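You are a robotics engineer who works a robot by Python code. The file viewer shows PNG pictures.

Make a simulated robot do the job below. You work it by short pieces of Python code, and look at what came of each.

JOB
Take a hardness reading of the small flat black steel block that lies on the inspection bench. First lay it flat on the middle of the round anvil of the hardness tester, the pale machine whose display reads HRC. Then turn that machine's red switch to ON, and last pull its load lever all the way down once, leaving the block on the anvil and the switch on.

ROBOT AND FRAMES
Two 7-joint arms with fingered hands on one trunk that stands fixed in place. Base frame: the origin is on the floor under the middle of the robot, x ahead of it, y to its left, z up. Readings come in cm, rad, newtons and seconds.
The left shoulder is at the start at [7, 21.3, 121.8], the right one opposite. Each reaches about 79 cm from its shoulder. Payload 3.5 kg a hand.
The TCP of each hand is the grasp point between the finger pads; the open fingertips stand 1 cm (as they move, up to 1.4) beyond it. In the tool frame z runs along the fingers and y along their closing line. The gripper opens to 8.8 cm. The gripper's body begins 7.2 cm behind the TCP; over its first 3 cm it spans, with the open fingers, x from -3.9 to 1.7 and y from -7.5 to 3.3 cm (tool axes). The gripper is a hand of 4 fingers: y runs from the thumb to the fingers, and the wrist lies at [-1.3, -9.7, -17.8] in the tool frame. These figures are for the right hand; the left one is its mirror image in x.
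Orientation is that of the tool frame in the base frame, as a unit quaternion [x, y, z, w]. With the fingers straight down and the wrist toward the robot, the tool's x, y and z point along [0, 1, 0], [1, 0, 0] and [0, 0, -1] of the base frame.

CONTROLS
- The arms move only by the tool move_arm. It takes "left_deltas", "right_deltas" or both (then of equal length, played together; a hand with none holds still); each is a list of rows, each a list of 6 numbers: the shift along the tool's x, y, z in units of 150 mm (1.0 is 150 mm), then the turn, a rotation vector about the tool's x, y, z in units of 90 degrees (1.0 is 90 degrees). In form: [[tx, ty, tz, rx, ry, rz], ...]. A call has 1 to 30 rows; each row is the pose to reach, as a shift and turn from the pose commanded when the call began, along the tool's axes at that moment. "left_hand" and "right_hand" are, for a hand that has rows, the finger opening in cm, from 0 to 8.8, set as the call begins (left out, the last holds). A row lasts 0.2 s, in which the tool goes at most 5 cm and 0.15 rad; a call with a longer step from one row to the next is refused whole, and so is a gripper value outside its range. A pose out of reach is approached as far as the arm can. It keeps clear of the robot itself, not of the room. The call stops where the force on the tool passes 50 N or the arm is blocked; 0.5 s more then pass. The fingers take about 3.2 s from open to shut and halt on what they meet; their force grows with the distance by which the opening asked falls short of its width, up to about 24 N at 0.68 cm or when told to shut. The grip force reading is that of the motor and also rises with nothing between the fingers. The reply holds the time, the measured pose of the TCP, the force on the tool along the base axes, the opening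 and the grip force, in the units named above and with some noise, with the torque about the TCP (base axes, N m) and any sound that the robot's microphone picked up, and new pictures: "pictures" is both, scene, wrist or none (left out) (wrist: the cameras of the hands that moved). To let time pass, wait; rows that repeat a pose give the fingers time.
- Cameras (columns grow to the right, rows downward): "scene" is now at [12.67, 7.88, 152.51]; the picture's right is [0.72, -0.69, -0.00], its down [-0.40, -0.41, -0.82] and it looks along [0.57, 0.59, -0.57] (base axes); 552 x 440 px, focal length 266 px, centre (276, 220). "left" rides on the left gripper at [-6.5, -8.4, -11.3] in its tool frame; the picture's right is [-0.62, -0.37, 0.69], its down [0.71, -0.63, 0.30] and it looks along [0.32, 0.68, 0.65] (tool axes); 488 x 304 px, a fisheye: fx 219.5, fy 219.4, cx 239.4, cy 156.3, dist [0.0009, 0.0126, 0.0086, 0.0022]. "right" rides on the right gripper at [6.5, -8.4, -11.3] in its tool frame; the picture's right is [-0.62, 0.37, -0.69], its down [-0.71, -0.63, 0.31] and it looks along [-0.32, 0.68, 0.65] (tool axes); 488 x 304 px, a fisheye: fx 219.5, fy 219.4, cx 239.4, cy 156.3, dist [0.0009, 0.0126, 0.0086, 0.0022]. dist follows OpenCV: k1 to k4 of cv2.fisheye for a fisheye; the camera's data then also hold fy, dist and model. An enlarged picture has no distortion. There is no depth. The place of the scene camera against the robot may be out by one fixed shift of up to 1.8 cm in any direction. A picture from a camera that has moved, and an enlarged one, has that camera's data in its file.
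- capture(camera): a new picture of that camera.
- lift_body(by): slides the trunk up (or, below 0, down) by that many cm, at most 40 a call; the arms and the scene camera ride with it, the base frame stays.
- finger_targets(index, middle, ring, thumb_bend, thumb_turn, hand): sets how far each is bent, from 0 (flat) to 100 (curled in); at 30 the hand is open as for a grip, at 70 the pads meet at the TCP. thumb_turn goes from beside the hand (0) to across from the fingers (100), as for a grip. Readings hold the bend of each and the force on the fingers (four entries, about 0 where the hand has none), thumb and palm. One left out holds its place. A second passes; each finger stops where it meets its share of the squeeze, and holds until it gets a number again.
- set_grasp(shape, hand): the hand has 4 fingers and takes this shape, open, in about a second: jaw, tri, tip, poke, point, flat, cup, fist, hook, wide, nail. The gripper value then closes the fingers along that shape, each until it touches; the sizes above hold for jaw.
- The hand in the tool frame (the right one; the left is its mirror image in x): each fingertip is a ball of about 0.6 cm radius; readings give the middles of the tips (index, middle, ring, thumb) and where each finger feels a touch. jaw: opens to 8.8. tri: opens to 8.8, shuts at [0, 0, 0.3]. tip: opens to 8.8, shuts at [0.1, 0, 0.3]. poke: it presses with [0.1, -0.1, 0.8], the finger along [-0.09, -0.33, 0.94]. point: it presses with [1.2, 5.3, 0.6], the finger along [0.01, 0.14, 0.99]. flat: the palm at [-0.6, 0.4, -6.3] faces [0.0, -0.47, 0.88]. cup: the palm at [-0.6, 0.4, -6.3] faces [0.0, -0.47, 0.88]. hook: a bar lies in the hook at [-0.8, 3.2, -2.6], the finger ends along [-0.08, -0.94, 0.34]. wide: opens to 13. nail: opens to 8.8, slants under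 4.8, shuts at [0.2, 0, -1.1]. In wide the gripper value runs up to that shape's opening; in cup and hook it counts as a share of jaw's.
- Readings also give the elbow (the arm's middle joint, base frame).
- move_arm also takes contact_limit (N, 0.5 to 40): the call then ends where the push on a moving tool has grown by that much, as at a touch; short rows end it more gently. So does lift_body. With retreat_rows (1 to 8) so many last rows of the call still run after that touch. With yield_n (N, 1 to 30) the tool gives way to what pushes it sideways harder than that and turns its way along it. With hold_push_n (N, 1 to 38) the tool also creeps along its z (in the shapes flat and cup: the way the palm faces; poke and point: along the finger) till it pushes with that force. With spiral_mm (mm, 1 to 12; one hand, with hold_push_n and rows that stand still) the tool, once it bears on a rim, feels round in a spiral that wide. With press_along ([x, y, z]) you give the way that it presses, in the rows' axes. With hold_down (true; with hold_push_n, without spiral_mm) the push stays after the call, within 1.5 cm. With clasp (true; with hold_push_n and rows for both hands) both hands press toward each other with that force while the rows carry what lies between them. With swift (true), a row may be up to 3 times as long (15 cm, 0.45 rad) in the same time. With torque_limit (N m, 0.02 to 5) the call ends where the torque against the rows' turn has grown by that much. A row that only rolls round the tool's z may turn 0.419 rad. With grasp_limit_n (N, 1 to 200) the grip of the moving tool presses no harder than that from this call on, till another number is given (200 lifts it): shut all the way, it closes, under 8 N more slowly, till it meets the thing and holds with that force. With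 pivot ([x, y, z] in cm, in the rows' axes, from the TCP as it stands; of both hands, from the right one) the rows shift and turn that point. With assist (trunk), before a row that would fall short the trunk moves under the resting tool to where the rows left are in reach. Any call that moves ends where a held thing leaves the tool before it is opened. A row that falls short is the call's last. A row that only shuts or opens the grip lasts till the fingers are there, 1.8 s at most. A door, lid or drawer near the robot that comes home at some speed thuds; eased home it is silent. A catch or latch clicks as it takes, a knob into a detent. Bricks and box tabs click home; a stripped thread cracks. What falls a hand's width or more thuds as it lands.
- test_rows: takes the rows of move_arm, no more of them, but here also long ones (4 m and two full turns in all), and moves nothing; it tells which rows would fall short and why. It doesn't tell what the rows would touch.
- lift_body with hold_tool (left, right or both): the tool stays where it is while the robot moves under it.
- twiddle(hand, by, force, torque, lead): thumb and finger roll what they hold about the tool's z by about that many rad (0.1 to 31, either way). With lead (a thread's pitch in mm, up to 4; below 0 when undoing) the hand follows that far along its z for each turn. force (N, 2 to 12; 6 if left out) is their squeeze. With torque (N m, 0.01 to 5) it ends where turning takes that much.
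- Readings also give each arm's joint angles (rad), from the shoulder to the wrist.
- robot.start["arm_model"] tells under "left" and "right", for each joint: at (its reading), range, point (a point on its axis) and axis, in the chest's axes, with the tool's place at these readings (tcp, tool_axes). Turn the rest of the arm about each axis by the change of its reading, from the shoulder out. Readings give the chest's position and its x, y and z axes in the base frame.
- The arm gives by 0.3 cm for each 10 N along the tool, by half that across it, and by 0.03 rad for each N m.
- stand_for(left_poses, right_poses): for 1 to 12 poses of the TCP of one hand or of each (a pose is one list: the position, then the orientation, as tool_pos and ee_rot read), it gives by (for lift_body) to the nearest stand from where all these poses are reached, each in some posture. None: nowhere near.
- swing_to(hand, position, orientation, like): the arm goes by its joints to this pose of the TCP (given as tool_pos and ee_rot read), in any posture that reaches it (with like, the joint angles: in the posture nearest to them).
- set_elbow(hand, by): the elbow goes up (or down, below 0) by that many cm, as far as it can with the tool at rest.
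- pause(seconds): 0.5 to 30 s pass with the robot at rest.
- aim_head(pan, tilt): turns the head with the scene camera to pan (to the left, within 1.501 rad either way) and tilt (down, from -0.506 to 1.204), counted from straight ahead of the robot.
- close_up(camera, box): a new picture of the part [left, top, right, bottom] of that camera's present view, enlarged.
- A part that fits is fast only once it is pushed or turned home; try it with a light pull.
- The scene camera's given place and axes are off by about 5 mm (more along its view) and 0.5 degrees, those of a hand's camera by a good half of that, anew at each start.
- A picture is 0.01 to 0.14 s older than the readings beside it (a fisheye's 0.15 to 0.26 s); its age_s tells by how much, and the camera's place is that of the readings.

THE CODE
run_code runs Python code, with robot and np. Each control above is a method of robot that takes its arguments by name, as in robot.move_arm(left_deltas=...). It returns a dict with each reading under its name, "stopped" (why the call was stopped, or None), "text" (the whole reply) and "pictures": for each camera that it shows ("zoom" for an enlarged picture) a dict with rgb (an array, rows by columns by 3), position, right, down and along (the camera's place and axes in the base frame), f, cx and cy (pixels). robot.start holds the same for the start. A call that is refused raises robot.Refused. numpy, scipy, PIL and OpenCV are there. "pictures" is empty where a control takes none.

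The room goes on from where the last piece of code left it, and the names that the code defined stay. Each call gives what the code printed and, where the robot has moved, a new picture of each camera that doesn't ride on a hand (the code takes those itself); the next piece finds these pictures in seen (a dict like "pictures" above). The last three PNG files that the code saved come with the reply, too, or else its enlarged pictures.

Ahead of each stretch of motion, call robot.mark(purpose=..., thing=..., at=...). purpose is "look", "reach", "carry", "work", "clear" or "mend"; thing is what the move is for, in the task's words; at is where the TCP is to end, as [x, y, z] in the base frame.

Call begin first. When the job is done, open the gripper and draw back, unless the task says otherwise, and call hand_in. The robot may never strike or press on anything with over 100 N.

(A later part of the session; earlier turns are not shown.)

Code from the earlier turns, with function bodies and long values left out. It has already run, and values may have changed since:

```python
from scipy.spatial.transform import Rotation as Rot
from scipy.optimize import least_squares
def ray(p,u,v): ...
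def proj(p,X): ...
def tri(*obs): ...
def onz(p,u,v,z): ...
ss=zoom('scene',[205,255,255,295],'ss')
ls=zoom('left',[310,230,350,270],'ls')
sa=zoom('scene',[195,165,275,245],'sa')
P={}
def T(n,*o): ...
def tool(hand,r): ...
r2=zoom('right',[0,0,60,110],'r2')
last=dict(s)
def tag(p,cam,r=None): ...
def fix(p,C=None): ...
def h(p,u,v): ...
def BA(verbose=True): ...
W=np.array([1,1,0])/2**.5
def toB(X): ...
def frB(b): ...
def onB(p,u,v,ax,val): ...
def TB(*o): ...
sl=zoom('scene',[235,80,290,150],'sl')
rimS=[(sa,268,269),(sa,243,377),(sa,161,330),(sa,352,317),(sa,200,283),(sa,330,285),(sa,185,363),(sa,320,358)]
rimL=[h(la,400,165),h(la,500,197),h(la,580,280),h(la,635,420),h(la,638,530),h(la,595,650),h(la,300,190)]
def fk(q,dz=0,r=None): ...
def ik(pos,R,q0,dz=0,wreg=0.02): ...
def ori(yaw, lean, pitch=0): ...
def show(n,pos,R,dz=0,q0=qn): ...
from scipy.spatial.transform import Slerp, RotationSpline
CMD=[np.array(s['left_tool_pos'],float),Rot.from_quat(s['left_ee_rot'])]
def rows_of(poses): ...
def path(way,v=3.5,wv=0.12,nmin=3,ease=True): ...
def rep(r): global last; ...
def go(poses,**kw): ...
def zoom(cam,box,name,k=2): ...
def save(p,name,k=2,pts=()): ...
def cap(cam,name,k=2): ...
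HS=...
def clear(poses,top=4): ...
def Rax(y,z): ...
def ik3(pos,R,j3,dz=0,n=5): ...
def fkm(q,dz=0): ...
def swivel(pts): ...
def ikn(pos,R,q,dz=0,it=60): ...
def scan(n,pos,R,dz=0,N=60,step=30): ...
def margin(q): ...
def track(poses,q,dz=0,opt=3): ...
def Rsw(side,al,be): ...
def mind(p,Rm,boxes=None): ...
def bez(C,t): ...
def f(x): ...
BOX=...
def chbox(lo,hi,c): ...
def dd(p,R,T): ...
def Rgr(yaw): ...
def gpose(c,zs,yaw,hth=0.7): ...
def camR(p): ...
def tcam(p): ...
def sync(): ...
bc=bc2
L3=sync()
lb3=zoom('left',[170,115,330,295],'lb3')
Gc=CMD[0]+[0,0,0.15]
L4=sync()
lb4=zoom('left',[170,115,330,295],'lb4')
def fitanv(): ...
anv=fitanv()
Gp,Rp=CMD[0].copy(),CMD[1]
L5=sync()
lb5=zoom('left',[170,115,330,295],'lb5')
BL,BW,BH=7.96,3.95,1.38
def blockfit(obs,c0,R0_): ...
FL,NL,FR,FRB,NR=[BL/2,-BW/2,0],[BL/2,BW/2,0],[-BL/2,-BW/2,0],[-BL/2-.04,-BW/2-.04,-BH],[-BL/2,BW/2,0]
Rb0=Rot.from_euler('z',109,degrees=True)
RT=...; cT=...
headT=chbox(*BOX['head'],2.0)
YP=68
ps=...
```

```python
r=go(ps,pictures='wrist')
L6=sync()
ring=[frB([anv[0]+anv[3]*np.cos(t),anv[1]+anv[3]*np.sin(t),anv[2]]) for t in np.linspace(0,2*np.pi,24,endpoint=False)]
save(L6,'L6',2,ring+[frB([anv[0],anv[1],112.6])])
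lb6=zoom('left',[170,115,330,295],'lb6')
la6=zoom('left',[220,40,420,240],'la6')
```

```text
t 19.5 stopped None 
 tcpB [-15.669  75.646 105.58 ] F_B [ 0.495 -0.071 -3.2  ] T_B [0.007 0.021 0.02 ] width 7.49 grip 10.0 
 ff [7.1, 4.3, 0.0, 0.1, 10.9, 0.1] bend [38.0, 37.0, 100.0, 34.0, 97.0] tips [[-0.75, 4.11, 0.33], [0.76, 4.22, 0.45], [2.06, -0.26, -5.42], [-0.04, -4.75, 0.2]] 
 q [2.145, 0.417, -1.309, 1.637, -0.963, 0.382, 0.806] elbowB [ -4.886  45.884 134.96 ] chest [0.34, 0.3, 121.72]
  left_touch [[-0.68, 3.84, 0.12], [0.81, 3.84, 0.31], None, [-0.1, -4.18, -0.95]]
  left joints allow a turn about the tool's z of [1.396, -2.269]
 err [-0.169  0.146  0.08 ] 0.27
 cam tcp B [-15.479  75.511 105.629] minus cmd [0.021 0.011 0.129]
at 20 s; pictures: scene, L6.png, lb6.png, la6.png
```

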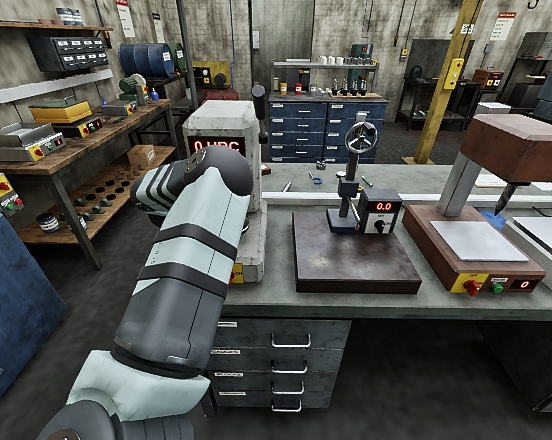

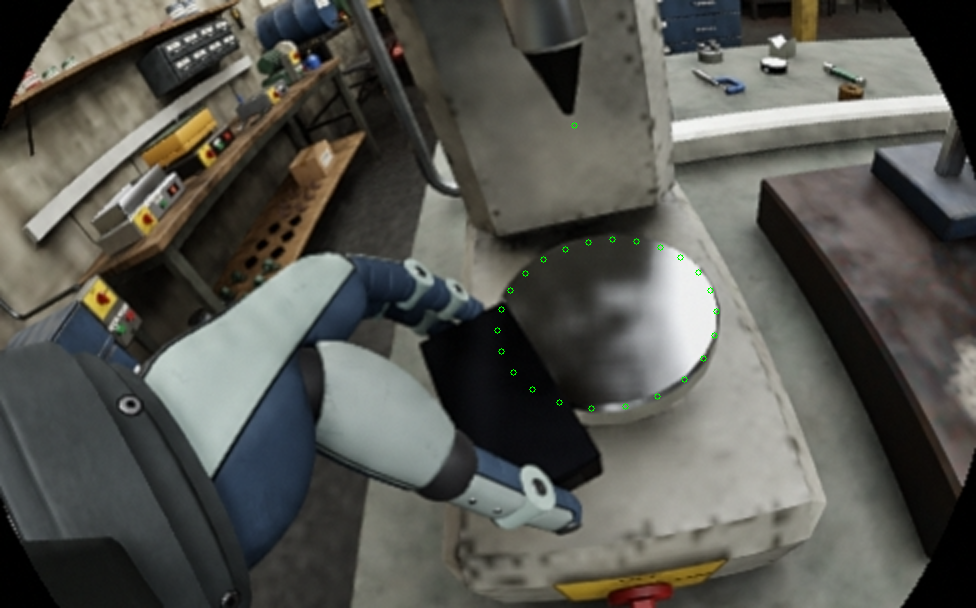

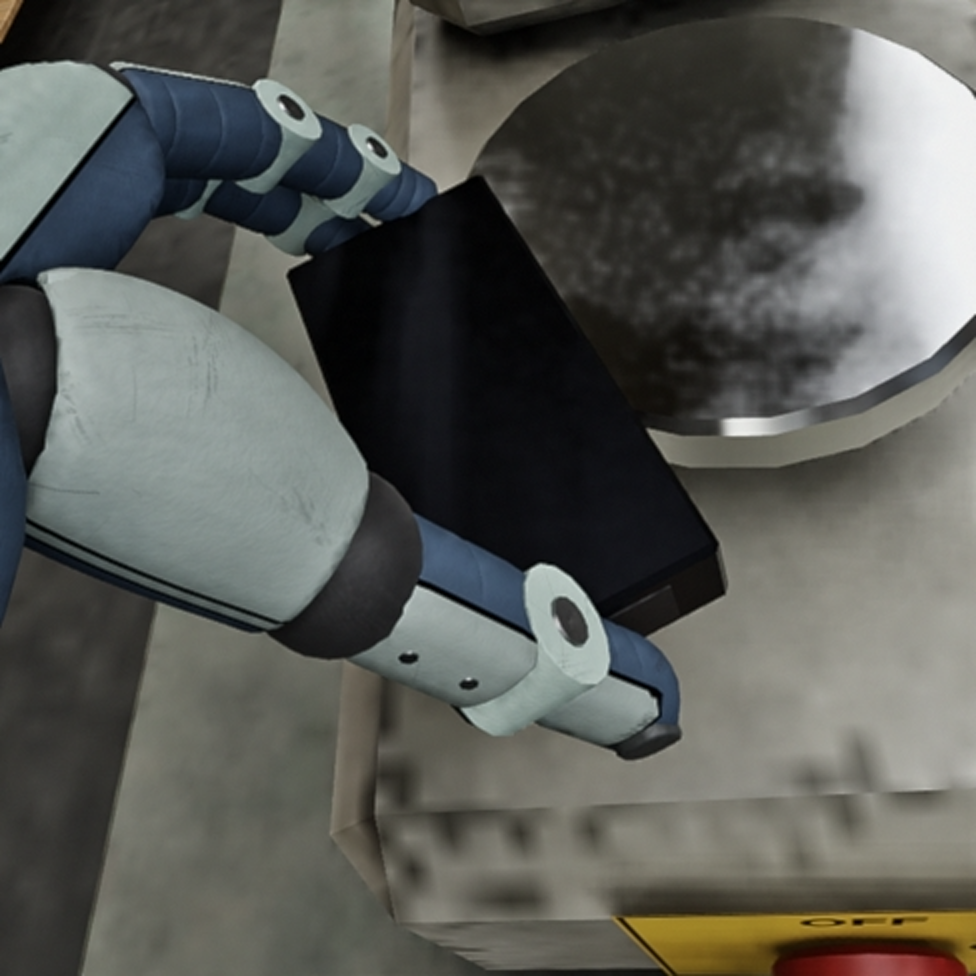

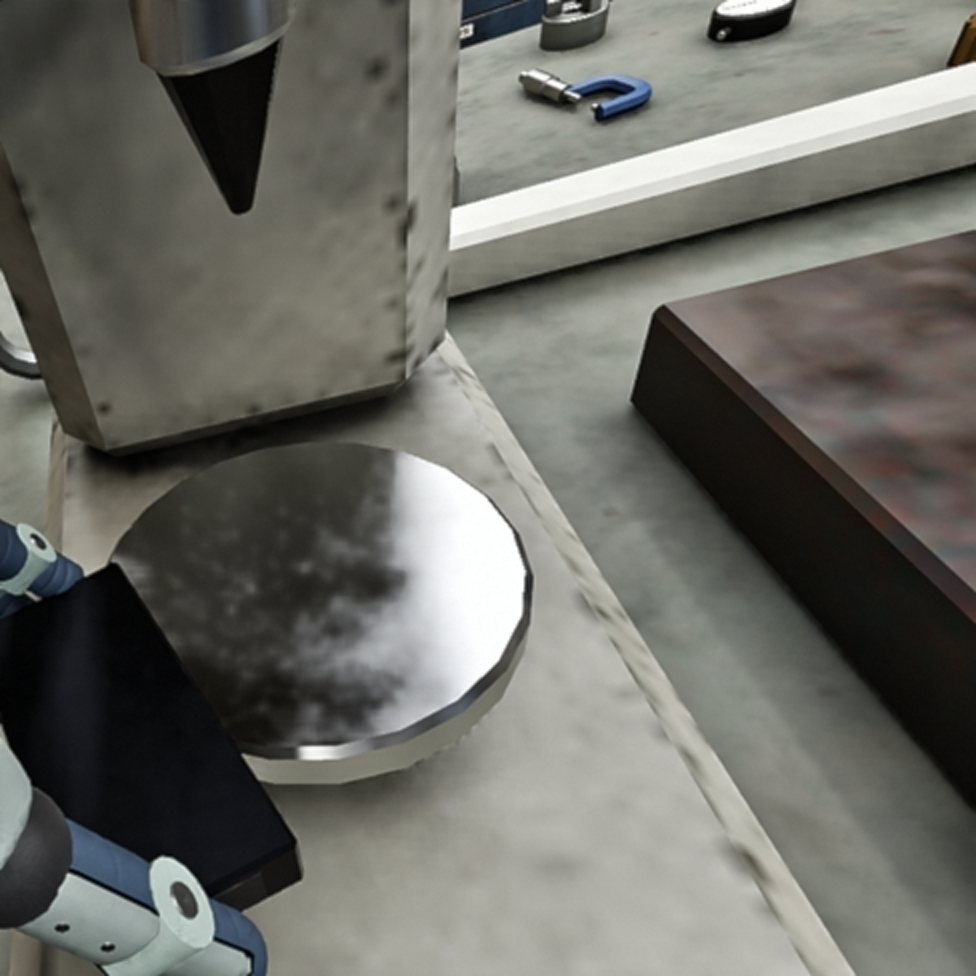

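```python
rim6=[h(la6,*a) for a in((112,556),(145,508),(215,462),(290,444),(340,442),(395,450),(445,468),(490,500),(518,538),(526,575),(521,615),(497,660),(455,700),(400,731),(325,746),(260,744))]
def f(x):
    r=[]
    for k,(p,u,v) in enumerate(rimS+rimL+rim6):
        b=onB(p,u,v,2,x[2]);r.append((np.hypot(b[0]-x[0],b[1]-x[1])-x[3])*(3 if p is la6 else 1))
    return r
so=least_squares(f,anv);print(so.x,so.fun.round(2));anv=so.x
print('indenter',TB((sa,242,174),h(la6,241,212)))
c,R=blockfit([(h(lb6,*a),m) for a,m in zip([(480,175),(287,273),(717,543),(726,592)],(FL,NL,FR,FRB))],CMD[0],Rot.from_euler('z',67,degrees=True))
a,b=tcam(L6);cT,RT=b.inv().apply(c-a),b.inv()*R
print(toB(c),R.as_euler('ZYX',degrees=True),cT)
Rpl=Rgr(YP)
ctop=frB([anv[0],anv[1],anv[2]+1.5])
Ppl=ctop-Rpl.apply(cT);print('place tcp',toB(Ppl),'by bench touch',anv[2]+Gp[2]-87.75)
Ppl[2]=anv[2]+1.15
ps=path([(Ppl+[0,0,0.8],Rpl)],v=0.9,wv=0.05)+[(Ppl+[0,0,z],Rpl) for z in(0.55,0.35,0.2,0.1,0,-0.1,-0.2,-0.3)]
clear(ps[:-8],8);print(dd(*ps[-9],headT),len(ps))
print(robot.test_rows(left_deltas=rows_of(ps))['text'])
```

```text
[-10.906  81.094 103.233   5.423] [-0.45  0.14 -0.08 -0.07 -0.3  -0.38  0.05  0.06 -0.17 -0.03  0.03  0.11  0.14  0.11 -0.28 -0.09  0.11  0.29  0.02  0.   -0.02  0.05  0.07  0.15
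  0.04 -0.03 -0.09 -0.07  0.08 -0.04 -0.1 ]
indenter (array([-10.909,  80.731, 112.894]), [0.18, 0.18])
res [ 0.1  1.  -0.4 -0.9 -1.   0.7  1.3 -0.8]
[-15.442  75.212 106.203] [66.983  0.68   0.375] [-0.233 -0.255 -0.549]
place tcp [-10.942  81.392 104.158] by bench touch 104.25281078578496
[(('cam', 'head'), (-0.5, 10)), (('mid', 'anvil'), (0.85, 10)), (('thumb', 'anvil'), (0.91, 10)), (('blk0', 'anvil'), (0.96, 10)), (('blk1', 'anvil'), (1.0, 10)), (('blk2', 'anvil'), (1.04, 10)), (('blk3', 'anvil'), (1.08, 10)), (('wrist', 'head'), (1.53, 10))]
[3.4, 3.5, 6.5, 5.7] 19
every row is in reach
left fingertips at the last pose, as now bent (base frame): [[52.0, 68.7, 104.5], [51.0, 69.3, 103.7], [45.3, 66.5, 107.7], [48.1, 60.8, 103.7]]
at 20 s; pictures: scene
```

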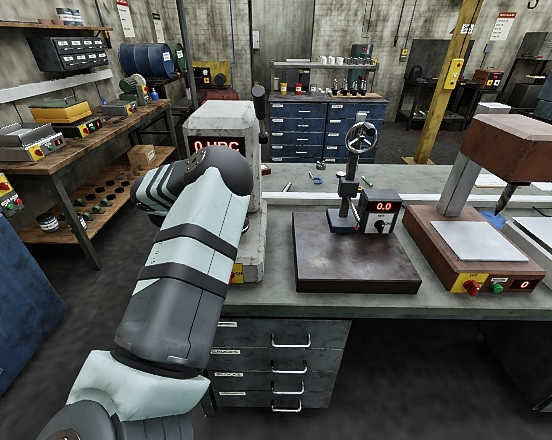

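```python
anv=np.array([-10.9,80.85,103.45,5.3])
Ppl=frB([anv[0],anv[1],anv[2]+1.5])-Rpl.apply(cT);print(toB(Ppl))
ps=path([(Ppl+[0,0,0.6],Rpl)],v=0.9,wv=0.05)+[(Ppl+[0,0,z],Rpl) for z in(0.4,0.25,0.12,0,-0.1,-0.2,-0.3,-0.4)]
print(dd(*ps[-9],headT))
r=go(ps,contact_limit=3,pictures='wrist')
L7=sync()
save(L7,'L7',2)
lb7=zoom('left',[170,115,330,295],'lb7')
```

```text
[-10.936  81.148 104.375]
[3.7, 3.8, 6.8, 6.0]
t 24.2 stopped stopped in row 16 (left hand): the force on the tool changed by as much as was asked; the commanded pose now lies on the row's line, as far along as the tool got 
 tcpB [-10.868  81.126 104.74 ] F_B [-0.283  1.273 -2.8  ] T_B [ 0.035  0.007 -0.04 ] width 7.48 grip 19.2 
 ff [12.5, 9.3, 0.1, 0.0, 20.2, 0.0] bend [38.0, 38.0, 100.0, 33.0, 98.0] tips [[-0.75, 4.11, 0.33], [0.9, 4.15, 0.33], [2.06, -0.26, -5.42], [-0.04, -4.75, 0.2]] 
 q [2.046, 0.405, -1.189, 1.393, -0.801, 0.305, 1.042] elbowB [ -3.401  46.676 132.91 ] chest [0.37, 0.28, 121.77]
  left_touch [[-0.6, 3.88, 0.16], [0.81, 3.88, 0.47], None, [-0.05, -4.18, -0.81]]
  left joints allow a turn about the tool's z of [1.047, -1.571]
  stopped in row 16 (left hand) the force on the tool changed by as much as was asked; the commanded pose now lies on the row's line, as far along as the tool got
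 err [ 0.068 -0.022  0.765] 0.31
 cam tcp B [-10.939  81.179 104.48 ] minus cmd [-0.071  0.052 -0.26 ]
at 24 s; pictures: scene, L7.png, lb7.png
```

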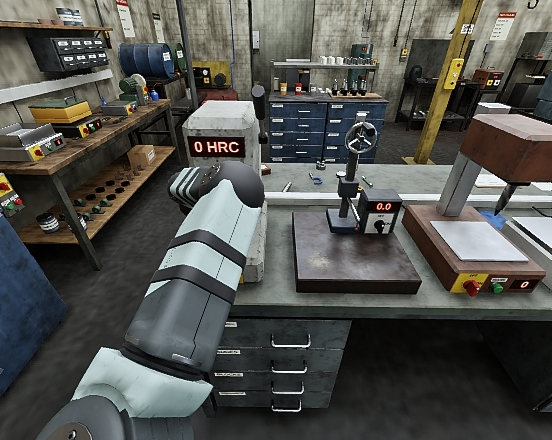

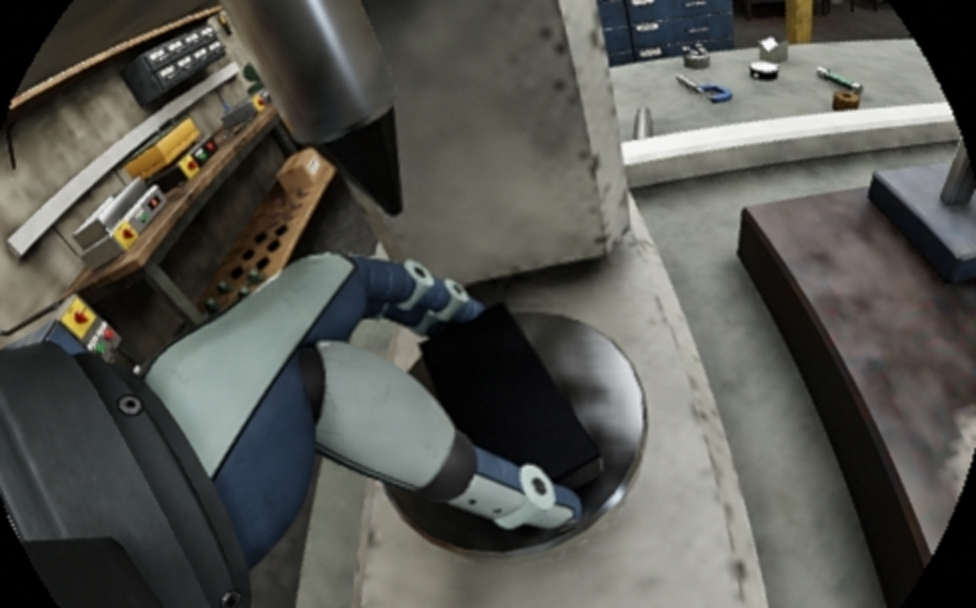

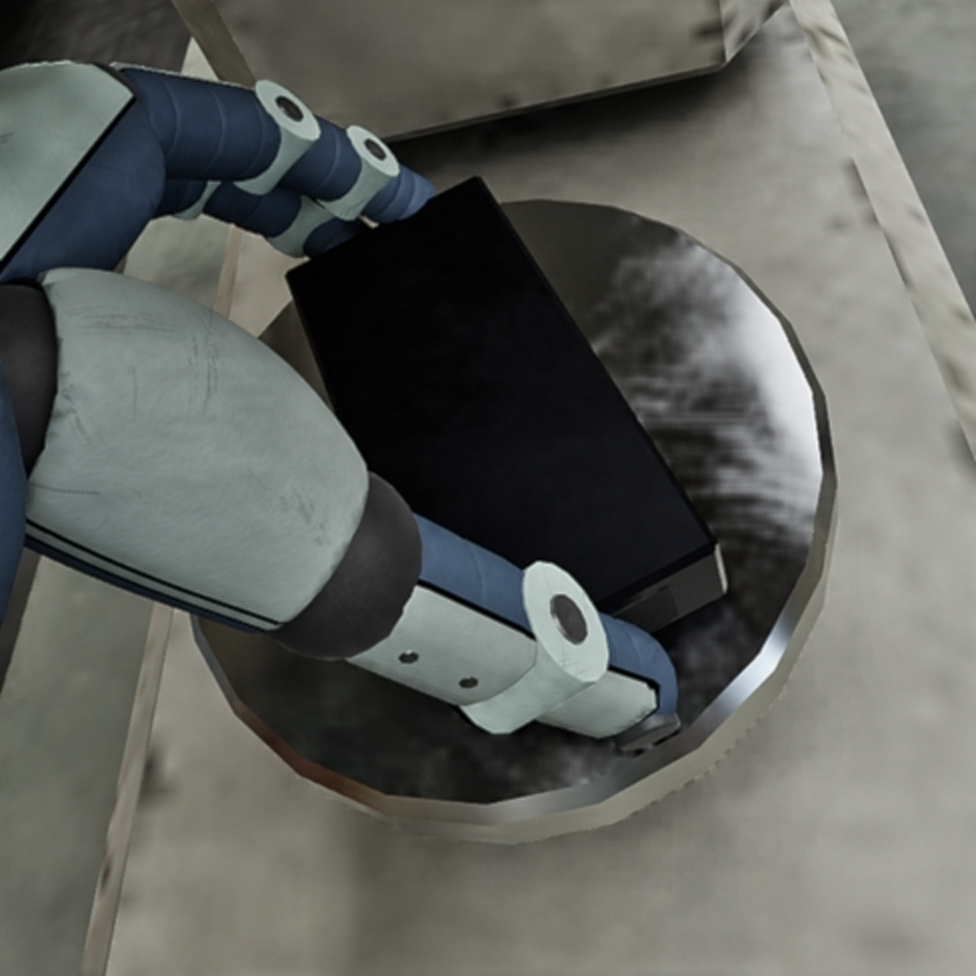

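```python
rim7=[h(lb7,*a) for a in((545,200),(612,207),(672,227),(732,266),(780,320),(812,390),(822,470),(808,560),(768,645),(700,716),(600,783),(490,803),(385,794),(305,760),(245,703),(203,632),(265,335))]
def f(x):
    return [np.hypot(*(onB(p,u,v,2,x[2])[:2]-x[:2]))-x[3] for p,u,v in rim6+rim7]
so=least_squares(f,anv);print(so.x,so.fun.round(2))
c,R=blockfit([(h(lb7,*a),m) for a,m in zip([(478,177),(285,274),(716,543),(726,593)],(FL,NL,FR,FRB))],CMD[0],Rot.from_euler('z',67,degrees=True))
print(toB(c),R.as_euler('ZYX',degrees=True))
print('indenter',TB(h(L7,395,214),h(la6,241,212)))
print([toB(CMD[0]+CMD[1].apply(t)) for t in last['left_fingertips']])
```

```text
[-10.929  80.605 103.803   5.179] [ 0.02  0.06  0.1   0.01  0.   -0.    0.03  0.05  0.08  0.05  0.04  0.03  0.05  0.11  0.07  0.06 -0.04 -0.02 -0.01 -0.03 -0.04 -0.06 -0.08 -0.07
 -0.05 -0.08 -0.01 -0.05 -0.03 -0.01 -0.04 -0.03 -0.13]
res [ 0.3  0.8 -0.5 -0.6 -0.8  0.6  1.  -0.8]
[-10.918  80.838 105.102] [66.613  1.136  0.677]
indenter (array([-11.004,  80.454, 113.138]), [0.04, 0.04])
[array([-11.773,  85.272, 104.824]), array([-13.111,  84.808, 103.977]), array([-14.964,  78.984, 108.04 ]), array([ -8.984,  76.866, 104.052])]
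at 24 s; pictures: none, as the robot has not moved
```

```python
p0,R0_=CMD
r=go([(p0+frB([0,-0.1,-0.08]),R0_),(p0+frB([0,-0.1,-0.15]),R0_)])
xh=np.array([np.cos(np.radians(67+90)),np.sin(np.radians(67+90)),0])
out=CMD[0]+xh*4.5+frB([0,-3.5,1.9])
robot.mark(purpose='clear',thing='small flat black steel block',at=[float(a) for a in out])
r=robot.finger_targets(index=27,middle=27,thumb_bend=23,hand='left');rep(r)
L8=sync()
lb8=zoom('left',[170,115,330,295],'lb8')
```

```text
t 25.1 stopped None 
 tcpB [-11.01   81.027 104.66 ] F_B [-0.     1.273 -0.8  ] T_B [ 0.156  0.071 -0.03 ] width 7.52 grip 11.7 
 ff [8.7, 7.8, 0.0, 0.1, 12.5, 0.0] bend [38.0, 37.0, 100.0, 34.0, 97.0] tips [[-0.75, 4.11, 0.33], [0.65, 4.22, 0.45], [2.06, -0.26, -5.42], [-0.14, -4.8, 0.18]] 
 q [2.044, 0.401, -1.187, 1.401, -0.799, 0.312, 1.038] elbowB [ -3.09  46.62 132.76] chest [0.34, 0.25, 121.77]
  left_touch [[-0.73, 3.78, 0.19], [0.91, 4.04, 0.55], None, [-0.06, -4.2, -0.84]]
  left joints allow a turn about the tool's z of [1.047, -1.571]
 err [-0.07  -0.051  0.33 ] 0.23
t 26.2 stopped None 
 tcpB [-10.875  80.907 104.63 ] F_B [0.212 0.212 0.   ] T_B [-0.021  0.021 -0.01 ] width 9.1 grip 0.1 
 ff [0.0, 0.1, 0.0, 0.1, 0.0, 0.1] bend [29.0, 27.0, 100.0, 15.0, 98.0] tips [[-0.48, 5.04, 0.19], [0.92, 5.39, 0.36], [2.06, -0.26, -5.42], [0.08, -5.51, 0.03]] 
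 q [2.044, 0.403, -1.185, 1.398, -0.801, 0.309, 1.04] elbowB [ -3.38   46.697 132.64 ] chest [0.35, 0.32, 121.87]
  left_mean force [0.04, -0.32, -0.18]
  right_mean force [0.14, 0.06, 0.12]
 cam tcp B [-10.8    80.946 104.479] minus cmd [ 0.139 -0.133  0.149]
at 26 s; pictures: scene, lb8.png
```

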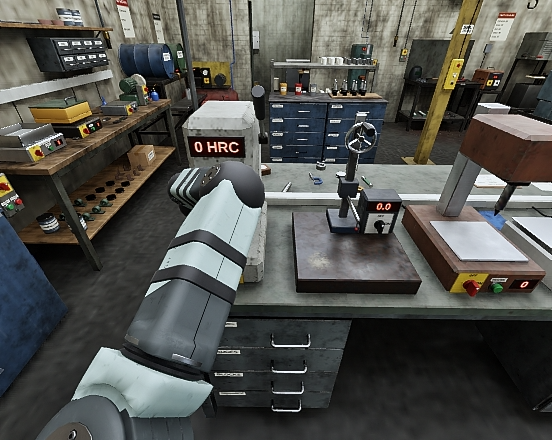

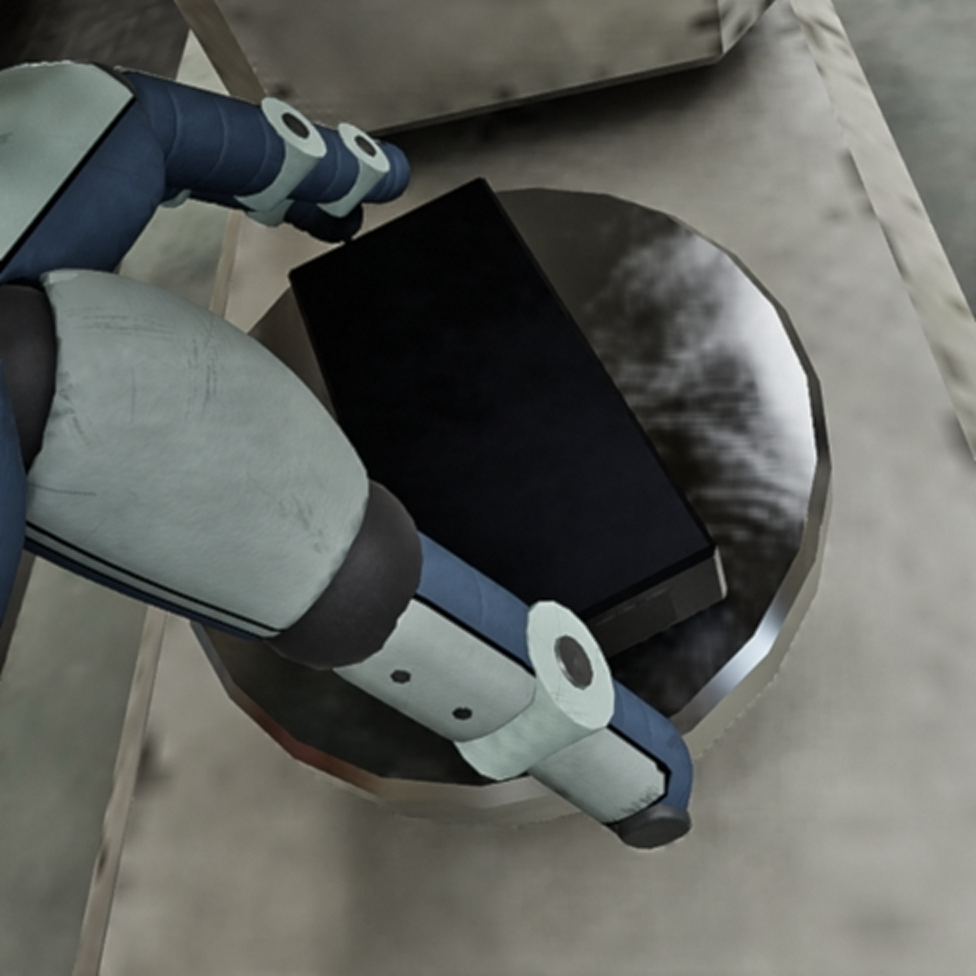

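```python
c,R=blockfit([(h(lb8,*a),m) for a,m in zip([(484,178),(289,274),(715,548),(724,598)],(FL,NL,FR,FRB))],CMD[0],Rot.from_euler('z',67,degrees=True))
print('block',toB(c),R.as_euler('ZYX',degrees=True))
plc=toB(np.mean([P[n] for n in('pl_tl','pl_tr','pl_bl','pl_br')],0));print('plate centre',plc)
wd=toB(P['dot'])[1]+0.05
for n,a in dict(tl=(223,243),tr=(256,244),bl=(235,343),br=(268,344)).items(): print(n,onB(ss,*a,1,wd))
print('sides',onB(ss,218,238,1,wd+.2),onB(ss,265,239,1,wd+.2))
print('root',TB((ss,250,176),(ls,228,260)))
print('hub',TB(h(sl,620,733),(r2,38,25)))
for uu in (-1.2,-1.0,-0.8): print(uu,'lever top',onB(sl,496/2,145/2,0,uu),'hub',onB(sl,563/2,735/2,0,uu))
SW=frB([plc[0],67.3,plc[2]])
p0,R0_=CMD
def swplan(al,be):
    R=Rsw(1,al,be);sl_=Slerp([0,1],Rot.concatenate([R0_,R]))
    way=[(p0+xh*2.2+[0,0,0.9],R0_),(p0+xh*4.5+frB([0,-3.5,2.0]),R0_),(frB([-14.5,66.5,105]),sl_(0.25)),(frB([-12.5,62.5,100]),sl_(0.68)),(SW+frB([0,-4.5,1.5]),R)]
    return way,R
for al in(20,30,40):
    for be in(0,10,20):
        way,R=swplan(al,be)
        t=robot.test_rows(left_deltas=rows_of(way+[(SW,Rot.from_rotvec(W*a)*R) for a in np.linspace(0,1.7,5)]))
        print(al,be,round(np.degrees((R*R0_.inv()).magnitude())),t['text'].split('\n')[0])
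```

```text
res [-0.1  1.1 -0.2 -1.  -1.   0.6  1.4 -0.7]
block [-10.765  80.606 105.061] [65.731  1.364  0.724]
plate centre [-10.815  69.712  92.671]
tl [-11.255  66.499  94.553]
tr [-10.402  66.499  94.537]
bl [-11.311  66.499  90.764]
br [-10.434  66.499  90.747]
sides [-11.422  66.699  94.522] [-10.203  66.699  94.514]
root (array([-10.894,  68.719,  94.737]), [0.01, 0.01])
hub (array([  0.397,  86.787, 127.888]), [0.02, 0.02])
-1.2 lever top [ -1.2    76.016 141.309] hub [ -1.2    92.389 126.076]
-1.0 lever top [ -1.     73.32  141.726] hub [ -1.     88.988 127.15 ]
-0.8 lever top [ -0.8    70.625 142.143] hub [ -0.8    85.586 128.224]
20 0 136 left hand would fall short: row 10 (row 10: the arm would meet the robot's body; short by 0.0 cm and 0.122 rad; another posture of the arm reaches the last pose; with assist the robot looks for a place from which the rows are in reach)
20 10 134 left hand would fall short: row 5, 10 (row 5: joint 5, 7 at its end (1 is at the shoulder); short by 1.1 cm and 0.14 rad; another posture of the arm reaches the last pose; with assist the robot looks for a place from which the rows are in reach)
20 20 131 left hand would fall short: row 5, 10 (row 5: joint 5, 7 at its end (1 is at the shoulder); short by 1.6 cm and 0.192 rad; another posture of the arm reaches the last pose; with assist the robot looks for a place from which the rows are in reach)
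30 0 132 left hand would fall short: row 10 (row 10: the arm would meet the robot's body; short by 0.0 cm and 0.454 rad; another posture of the arm reaches the last pose; with assist the robot looks for a place from which the rows are in reach)
30 10 130 left hand would fall short: row 9, 10 (row 9: joint 1, 2 at its end (1 is at the shoulder); short by 0.3 cm and 0.611 rad; another posture of the arm reaches the last pose; with assist the robot looks for a place from which the rows are in reach)
30 20 129 left hand would fall short: row 9, 10 (row 9: joint 1, 2 at its end (1 is at the shoulder); short by 0.2 cm and 0.576 rad; another posture of the arm reaches the last pose; with assist the robot looks for a place from which the rows are in reach)
40 0 128 left hand would fall short: row 10 (row 10: joint 1, 2 at its end (1 is at the shoulder); short by 0.1 cm and 1.204 rad; another posture of the arm reaches the last pose; with assist the robot looks for a place from which the rows are in reach)
40 10 127 left hand would fall short: row 10 (row 10: joint 1, 2 at its end (1 is at the shoulder); short by 0.1 cm and 1.047 rad; another posture of the arm reaches the last pose; with assist the robot looks for a place from which the rows are in reach)
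40 20 126 left hand would fall short: row 9, 10 (row 9: joint 1, 2 at its end (1 is at the shoulder); short by 0.3 cm and 0.995 rad; another posture of the arm reaches the last pose; with assist the robot looks for a place from which the rows are in reach)
at 26 s; pictures: scene
```

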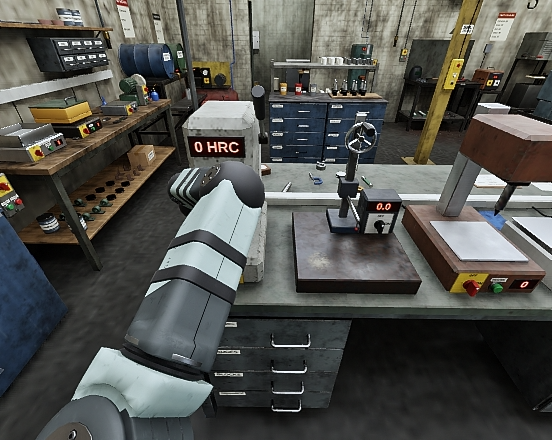

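```python
for al in(5,10,14,18,22):
    for be in(-15,-8,0,6):
        way,R=swplan(al,be)
        t=robot.test_rows(left_deltas=rows_of(way+[(SW,Rot.from_rotvec(W*a)*R) for a in(0,0.5,1,1.3,1.6,1.75,1.9)]))
        print(al,be,t['text'].split('\n')[0][:150])
```

```text
5 -15 left hand would fall short: row 4, 5, 6, 7, 8 (row 4: joint 1, 5 at its end (1 is at the shoulder); short by 2.5 cm and 0.401 rad; another posture of 
5 -8 left hand would fall short: row 4, 5, 6, 7, 8 (row 4: joint 1, 5 at its end (1 is at the shoulder); short by 1.7 cm and 0.279 rad; another posture of 
5 0 left hand would fall short: row 4, 5, 6, 7, 8 (row 4: joint 1, 5 at its end (1 is at the shoulder); short by 1.3 cm and 0.209 rad; another posture of 
5 6 left hand would fall short: row 4, 5, 6, 7, 8, 12 (row 4: joint 1, 5 at its end (1 is at the shoulder); short by 1.0 cm and 0.14 rad; another posture 
10 -15 left hand would fall short: row 4, 5, 12 (row 4: joint 1, 5 at its end (1 is at the shoulder); short by 1.5 cm and 0.244 rad; another posture of the a
10 -8 left hand would fall short: row 4, 5, 7, 12 (row 4: joint 1, 5 at its end (1 is at the shoulder); short by 0.7 cm and 0.105 rad; another posture of th
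10 0 left hand would fall short: row 5, 6, 7, 12 (row 5: joint 5, 7 at its end (1 is at the shoulder); short by 3.0 cm and 0.384 rad; another posture of th
10 6 left hand would fall short: row 5, 6, 7, 8, 12 (row 5: joint 5, 7 at its end (1 is at the shoulder); short by 3.6 cm and 0.454 rad; another posture of
14 -15 left hand would fall short: row 4, 11, 12 (row 4: joint 1, 5 at its end (1 is at the shoulder); short by 0.4 cm and 0.052 rad; another posture of the 
14 -8 left hand would fall short: row 5, 10, 11, 12 (row 5: joint 5, 7 at its end (1 is at the shoulder); short by 0.7 cm and 0.087 rad; another posture of 
14 0 left hand would fall short: row 5, 12 (row 5: joint 5, 7 at its end (1 is at the shoulder); short by 1.9 cm and 0.227 rad; another posture of the arm 
14 6 left hand would fall short: row 5, 11, 12 (row 5: joint 5, 7 at its end (1 is at the shoulder); short by 2.6 cm and 0.332 rad; another posture of the 
18 -15 left hand would fall short: row 10, 11, 12 (row 10: joint 1 at its end (1 is at the shoulder); short by 0.3 cm and 0.227 rad; another posture of the a
18 -8 left hand would fall short: row 10, 11, 12 (row 10: joint 1 at its end (1 is at the shoulder); short by 0.0 cm and 0.209 rad; another posture of the a
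18 0 left hand would fall short: row 5, 11, 12 (row 5: joint 5, 7 at its end (1 is at the shoulder); short by 0.7 cm and 0.087 rad; another posture of the 
18 6 left hand would fall short: row 5, 11, 12 (row 5: joint 5, 7 at its end (1 is at the shoulder); short by 1.4 cm and 0.157 rad; another posture of the 
22 -15 left hand would fall short: row 10, 11, 12 (row 10: joint 1, 7 at its end (1 is at the shoulder); short by 0.0 cm and 0.349 rad; another posture of th
22 -8 left hand would fall short: row 10, 11, 12 (row 10: joint 1 at its end (1 is at the shoulder); short by 0.1 cm and 0.332 rad; another posture of the a
22 0 left hand would fall short: row 10, 11, 12 (row 10: the arm would meet the robot's body; short by 0.0 cm and 0.087 rad; another posture of the arm rea
22 6 left hand would fall short: row 10, 11, 12 (row 10: the arm would meet the robot's body; short by 0.0 cm and 0.07 rad; another posture of the arm reac
at 26 s; pictures: scene
```

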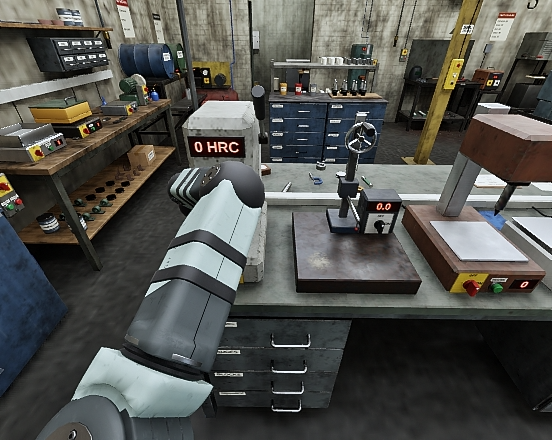

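```python
qa=[[2.142,0.51,-1.223,1.679,-0.405,0.18,1.312],[1.881,0.59,-0.908,1.51,-0.155,0.34,1.518],[1.756,0.644,-0.787,1.386,-0.082,0.335,1.557],[1.824,0.623,-0.841,1.431,-0.106,0.319,1.532],[2.145,0.417,-1.309,1.637,-0.963,0.382,0.806],[2.046,0.405,-1.189,1.393,-0.801,0.305,1.042]]
def interp(a,b,n):
    sl_=Slerp([0,1],Rot.concatenate([a[1],b[1]]));return [(a[0]+(b[0]-a[0])*t,sl_(t)) for t in np.linspace(0,1,n+1)[1:]]
for a,b in zip(qa,qa[1:]):
    qs=track(interp(fk(a)[:2],fk(b)[:2],15),np.array(a),0,0);print(qs[-1],b,np.degrees(swivel(fk(qs[-1])[2])).round(),np.degrees(swivel(fk(b)[2])).round())
def dense(way,start=None):
    al=[start or tuple(CMD)]+list(way);o=[]
    for a,b in zip(al,al[1:]): o+=interp(a,b,6)
    return o
for al,be in((20,0),(30,0),(30,10),(40,0)):
    way,R=swplan(al,be)
    qs=track(dense(way+[(SW,Rot.from_rotvec(W*a)*R) for a in np.linspace(0,1.7,5)]),np.array(last['left_joint angles']),0,0)
    print(al,be)
    if qs is not None:
        for q in qs[17::6]: print('  ',q,toB(fk(q)[2][3]).round(0),np.degrees(swivel(fk(q)[2])).round())
```

```text
[ 1.887  0.594 -0.903  1.51  -0.15   0.339  1.51 ] [1.881, 0.59, -0.908, 1.51, -0.155, 0.34, 1.518] -40.0 -41.0
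[ 1.751  0.64  -0.792  1.386 -0.086  0.335  1.564] [1.756, 0.644, -0.787, 1.386, -0.082, 0.335, 1.557] -41.0 -41.0
[ 1.82   0.62  -0.844  1.431 -0.109  0.319  1.537] [1.824, 0.623, -0.841, 1.431, -0.106, 0.319, 1.532] -40.0 -40.0
[ 2.165  0.423 -1.294  1.64  -0.944  0.37   0.791] [2.145, 0.417, -1.309, 1.637, -0.963, 0.382, 0.806] -38.0 -39.0
[ 2.057  0.409 -1.178  1.395 -0.791  0.297  1.03 ] [2.046, 0.405, -1.189, 1.393, -0.801, 0.305, 1.042] -39.0 -40.0
20 0
30 0
   [ 2.121  0.376 -1.385  2.071 -1.378  0.694 -0.228] [ -4.  46. 135.] -41.0
   [ 2.469  0.862 -1.134  2.186 -1.466  0.549 -1.998] [-19.  45. 135.] -2.0
   [ 2.288  1.056 -0.894  1.998 -1.395  0.375 -2.737] [-22.  47. 129.] 4.0
   [ 2.241  1.088 -0.754  1.793 -1.235  0.358 -2.558] [-22.  47. 128.] 8.0
   [ 2.24   0.761 -0.774  1.961 -0.905  0.577 -2.522] [-14.  48. 133.] -3.0
   [ 2.163  0.433 -0.637  2.032 -0.33   0.678 -2.21 ] [ -4.  46. 134.] -15.0
   [ 1.996  0.165 -0.47   1.98   0.241  0.531 -1.886] [  5.  44. 131.] -27.0
   [ 1.779 -0.025 -0.419  1.834  0.57   0.242 -1.824] [ 10.  41. 125.] -38.0
30 10
   [ 2.105  0.315 -1.4    2.076 -1.306  0.666 -0.128] [ -2.  45. 135.] -44.0
   [ 2.308  0.673 -1.103  2.247 -1.465  0.73  -1.846] [-13.  46. 135.] -12.0
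   [ 2.138  0.904 -0.822  2.102 -1.452  0.66  -2.727] [-17.  48. 129.] -2.0
   [ 2.086  0.874 -0.742  1.898 -1.27   0.673 -2.461] [-16.  49. 129.] -3.0
   [ 2.108  0.553 -0.721  2.025 -0.75   0.848 -2.244] [ -7.  48. 132.] -13.0
   [ 2.061  0.321 -0.483  2.039  0.088  0.807 -1.822] [  0.  46. 133.] -20.0
   [ 1.875  0.133 -0.336  1.933  0.597  0.564 -1.634] [  7.  44. 128.] -29.0
   [ 1.656 -0.009 -0.325  1.758  0.852  0.276 -1.709] [ 10.  42. 122.] -38.0
40 0
   [ 2.131  0.4   -1.398  2.032 -1.398  0.631 -0.209] [ -4.  46. 135.] -41.0
   [ 2.367  0.738 -1.18   2.128 -1.466  0.474 -1.725] [-15.  46. 135.] -12.0
   [ 2.17   0.849 -0.963  1.97  -1.427  0.371 -2.407] [-16.  48. 130.] -10.0
   [ 2.111  0.873 -0.852  1.751 -1.298  0.368 -2.215] [-16.  48. 129.] -8.0
   [ 2.099  0.503 -0.887  1.923 -0.936  0.517 -2.098] [ -6.  47. 133.] -21.0
   [ 1.998  0.143 -0.811  1.974 -0.438  0.505 -1.783] [  5.  44. 132.] -35.0
   [ 1.825 -0.122 -0.748  1.902 -0.035  0.272 -1.556] [ 12.  40. 127.] -48.0
   [ 1.601 -0.27  -0.761  1.739  0.228 -0.062 -1.539] [ 15.  36. 121.] -58.0
at 26 s; pictures: none, as the robot has not moved
```

```python
def rows_of(poses):
    p0,R0_=CMD;out=[];prev=np.zeros(3)
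    for p,R in poses:
        v=(R0_.inv()*R).as_rotvec();n=np.linalg.norm(v)
        if n>1e-6:
            v2=v*(n-2*np.pi)/n
            if np.linalg.norm(v2-prev)<np.linalg.norm(v-prev): v=v2
        prev=v;out.append(list(map(float,np.concatenate([R0_.inv().apply(p-p0)/15,v/(np.pi/2)]))))
    return out
for al in(25,30,35,40):
    for be in(0,10):
        way,R=swplan(al,be)
        t=robot.test_rows(left_deltas=rows_of(way+[(SW,Rot.from_rotvec(W*a)*R) for a in(0,0.5,1,1.3,1.6,1.75,1.9)]))
        print(al,be,t['text'].split('\n')[0][:150])
```

```text
25 0 every row is in reach
25 10 every row is in reach
30 0 every row is in reach
30 10 every row is in reach
35 0 every row is in reach
35 10 every row is in reach
40 0 every row is in reach
40 10 every row is in reach
at 26 s; pictures: scene
```

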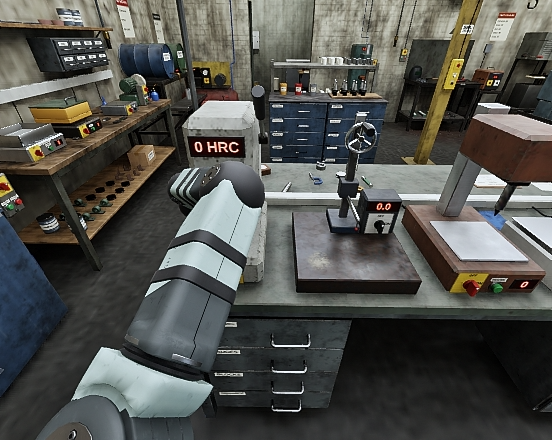

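```python
for i in range(4): HS.pop('blk%d'%i,None)
BLKc,BLKR=c.copy(),Rot.from_euler('z',65.8,degrees=True)
def blkclear(poses,tips):
    o=[]
    for p,R in poses:
        X=BLKR.inv().apply(p+R.apply(tips)-BLKc)+[0,0,0.75]
        o.append((np.linalg.norm(np.maximum(0,np.abs(X)-[4,2,0.75]),axis=1)-0.62).round(2).tolist())
    print(o)
p0,R0_=CMD
xh=np.array([np.cos(np.radians(66+90)),np.sin(np.radians(66+90)),0])
out=p0+xh*4.5+frB([0,-3.0,1.9])
psA=path([(p0+xh*2.2+[0,0,0.9],R0_),(out,R0_)],v=1.3)
blkclear(psA,np.array(last['left_fingertips']));print([dd(p,R,headT) for p,R in psA])
RS=Rsw(1,30,4);AXP=frB([plc[0],67.2,plc[2]]);SW=AXP+[0,0,0.3]
keep=list(CMD);CMD[0]=out
sl_=Slerp([0,1],Rot.concatenate([R0_,RS]))
wayB=[(frB([-14.8,67,104.8]),sl_(0.22)),(frB([-12.5,62.8,99.8]),sl_(0.68)),(SW+frB([0,-4.0,1.8]),RS)]
psB=path(wayB,v=2.8,wv=0.12);print(len(psB))
CMD[:]=keep
clear(psB,8);blkclear(psB[:8],np.array(last['left_fingertips']))
def steps(ps,st=None):
    al=[st or tuple(CMD)]+ps
    print('max step',max(np.linalg.norm(b[0]-a[0]) for a,b in zip(al,al[1:])),max((b[1]*a[1].inv()).magnitude() for a,b in zip(al,al[1:])))
steps(psB,(out,R0_))
print(robot.test_rows(left_deltas=rows_of(psA[-1:]+psB))['text'])
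```

```text
[[0.79, 1.16, 3.64, 0.5], [0.9, 1.22, 4.77, 0.46], [0.88, 1.43, 5.83, 0.73], [1.12, 1.86, 6.78, 1.7], [1.82, 2.56, 7.65, 2.91], [2.65, 3.42, 8.48, 4.2], [2.95, 3.72, 8.77, 4.67]]
[[4.2, 4.3, 7.2, 6.4], [4.1, 4.2, 7.4, 6.4], [4.2, 4.4, 8.0, 6.5], [4.6, 5.0, 8.9, 7.1], [5.3, 6.0, 10.0, 7.7], [6.2, 7.1, 11.2, 8.6], [6.5, 7.5, 11.7, 9.0]]
24
[(('mid', 'anvil'), (2.26, 4)), (('index', 'anvil'), (2.76, 4)), (('palm', 'head'), (3.09, 0)), (('mid', 'base'), (3.83, 17)), (('heel', 'head'), (3.89, 0)), (('thumb', 'anvil'), (4.35, 0)), (('index', 'base'), (4.46, 16)), (('cam', 'head'), (4.48, 0))]
[[2.99, 3.78, 8.82, 4.92], [3.12, 3.93, 8.99, 5.7], [3.32, 4.18, 9.34, 7.02], [3.59, 4.49, 10.02, 8.85], [3.86, 4.81, 11.09, 11.04], [4.35, 5.08, 12.28, 13.09], [5.28, 5.62, 13.35, 14.78], [6.26, 6.25, 14.19, 16.07]]
max step 2.157519631278449 0.11935528838717735
every row is in reach
left fingertips at the last pose, as now bent (base frame): [[40.7, 49.1, 94.0], [41.5, 49.4, 95.2], [34.4, 49.8, 99.3], [32.8, 56.1, 95.1]]
at 26 s; pictures: scene
```

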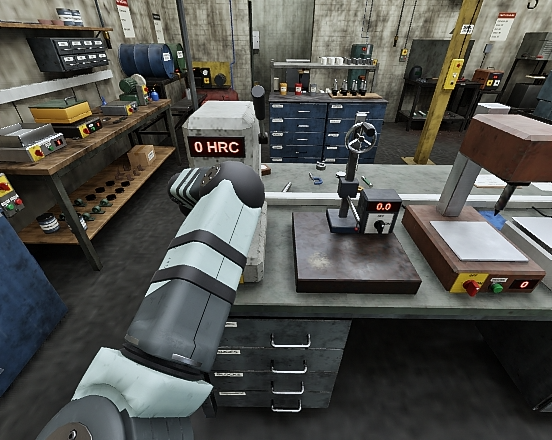

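```python
r=go(psA)
if r['stopped'] is None:
    robot.mark(purpose='reach',thing="hardness tester's red switch",at=[float(a) for a in SW])
    r=go(psB,left_hand=4.0,pictures='wrist')
L9=sync()
save(L9,'L9',2,[P[n] for n in('pl_tl','pl_tr','pl_bl','pl_br','dot')])
uv=proj(fix(L9),P['dot']);print(uv)
ls9=zoom('left',[uv[0]-75,max(0,uv[1]-85),uv[0]+95,min(304,uv[1]+85)],'ls9')
```

```text
t 28.1 stopped None 
 tcpB [-15.061  76.368 106.32 ] F_B [ 0.566 -0.     1.   ] T_B [-0.    -0.014  0.02 ] width 9.08 grip 0.1 
 ff [0.0, 0.0, 0.0, 0.0, 0.0, 0.0] bend [29.0, 27.0, 100.0, 24.0, 98.0] tips [[-0.48, 5.04, 0.19], [0.92, 5.39, 0.36], [2.06, -0.26, -5.42], [0.08, -5.51, 0.03]] 
 q [2.147, 0.415, -1.311, 1.595, -0.958, 0.354, 0.836] elbowB [ -4.377  45.941 135.   ] chest [0.33, 0.34, 121.87]
  left joints allow a turn about the tool's z of [1.222, -2.094]
 err [-0.06   0.035 -0.059] 0.03
t 33.1 stopped None 
 tcpB [-11.017  63.244  94.79 ] F_B [-0.778 -0.354  0.8  ] T_B [-0.028  0.028  0.01 ] width 4.07 grip 0.0 
 ff [0.1, 0.1, 0.0, 0.0, 0.0, 0.1] bend [52.0, 51.0, 95.0, 52.0, 100.0] tips [[-0.67, 2.55, 0.31], [0.73, 2.62, 0.31], [2.13, -0.55, -4.64], [-0.04, -2.75, 0.32]] 
 q [2.517, 1.082, -0.969, 2.073, -1.223, 0.417, -2.773] elbowB [-23.448  45.212 130.7  ] chest [0.31, 0.21, 121.79]
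  left joints allow a turn about the tool's z of [2.618, -0.524]
 err [-0.202  0.044  0.019] 0.35
 cam tcp B [-10.885  63.147  94.583] minus cmd [-0.07  -0.053 -0.188]
[262.231 209.635]
at 33 s; pictures: scene, L9.png, ls9.png
```

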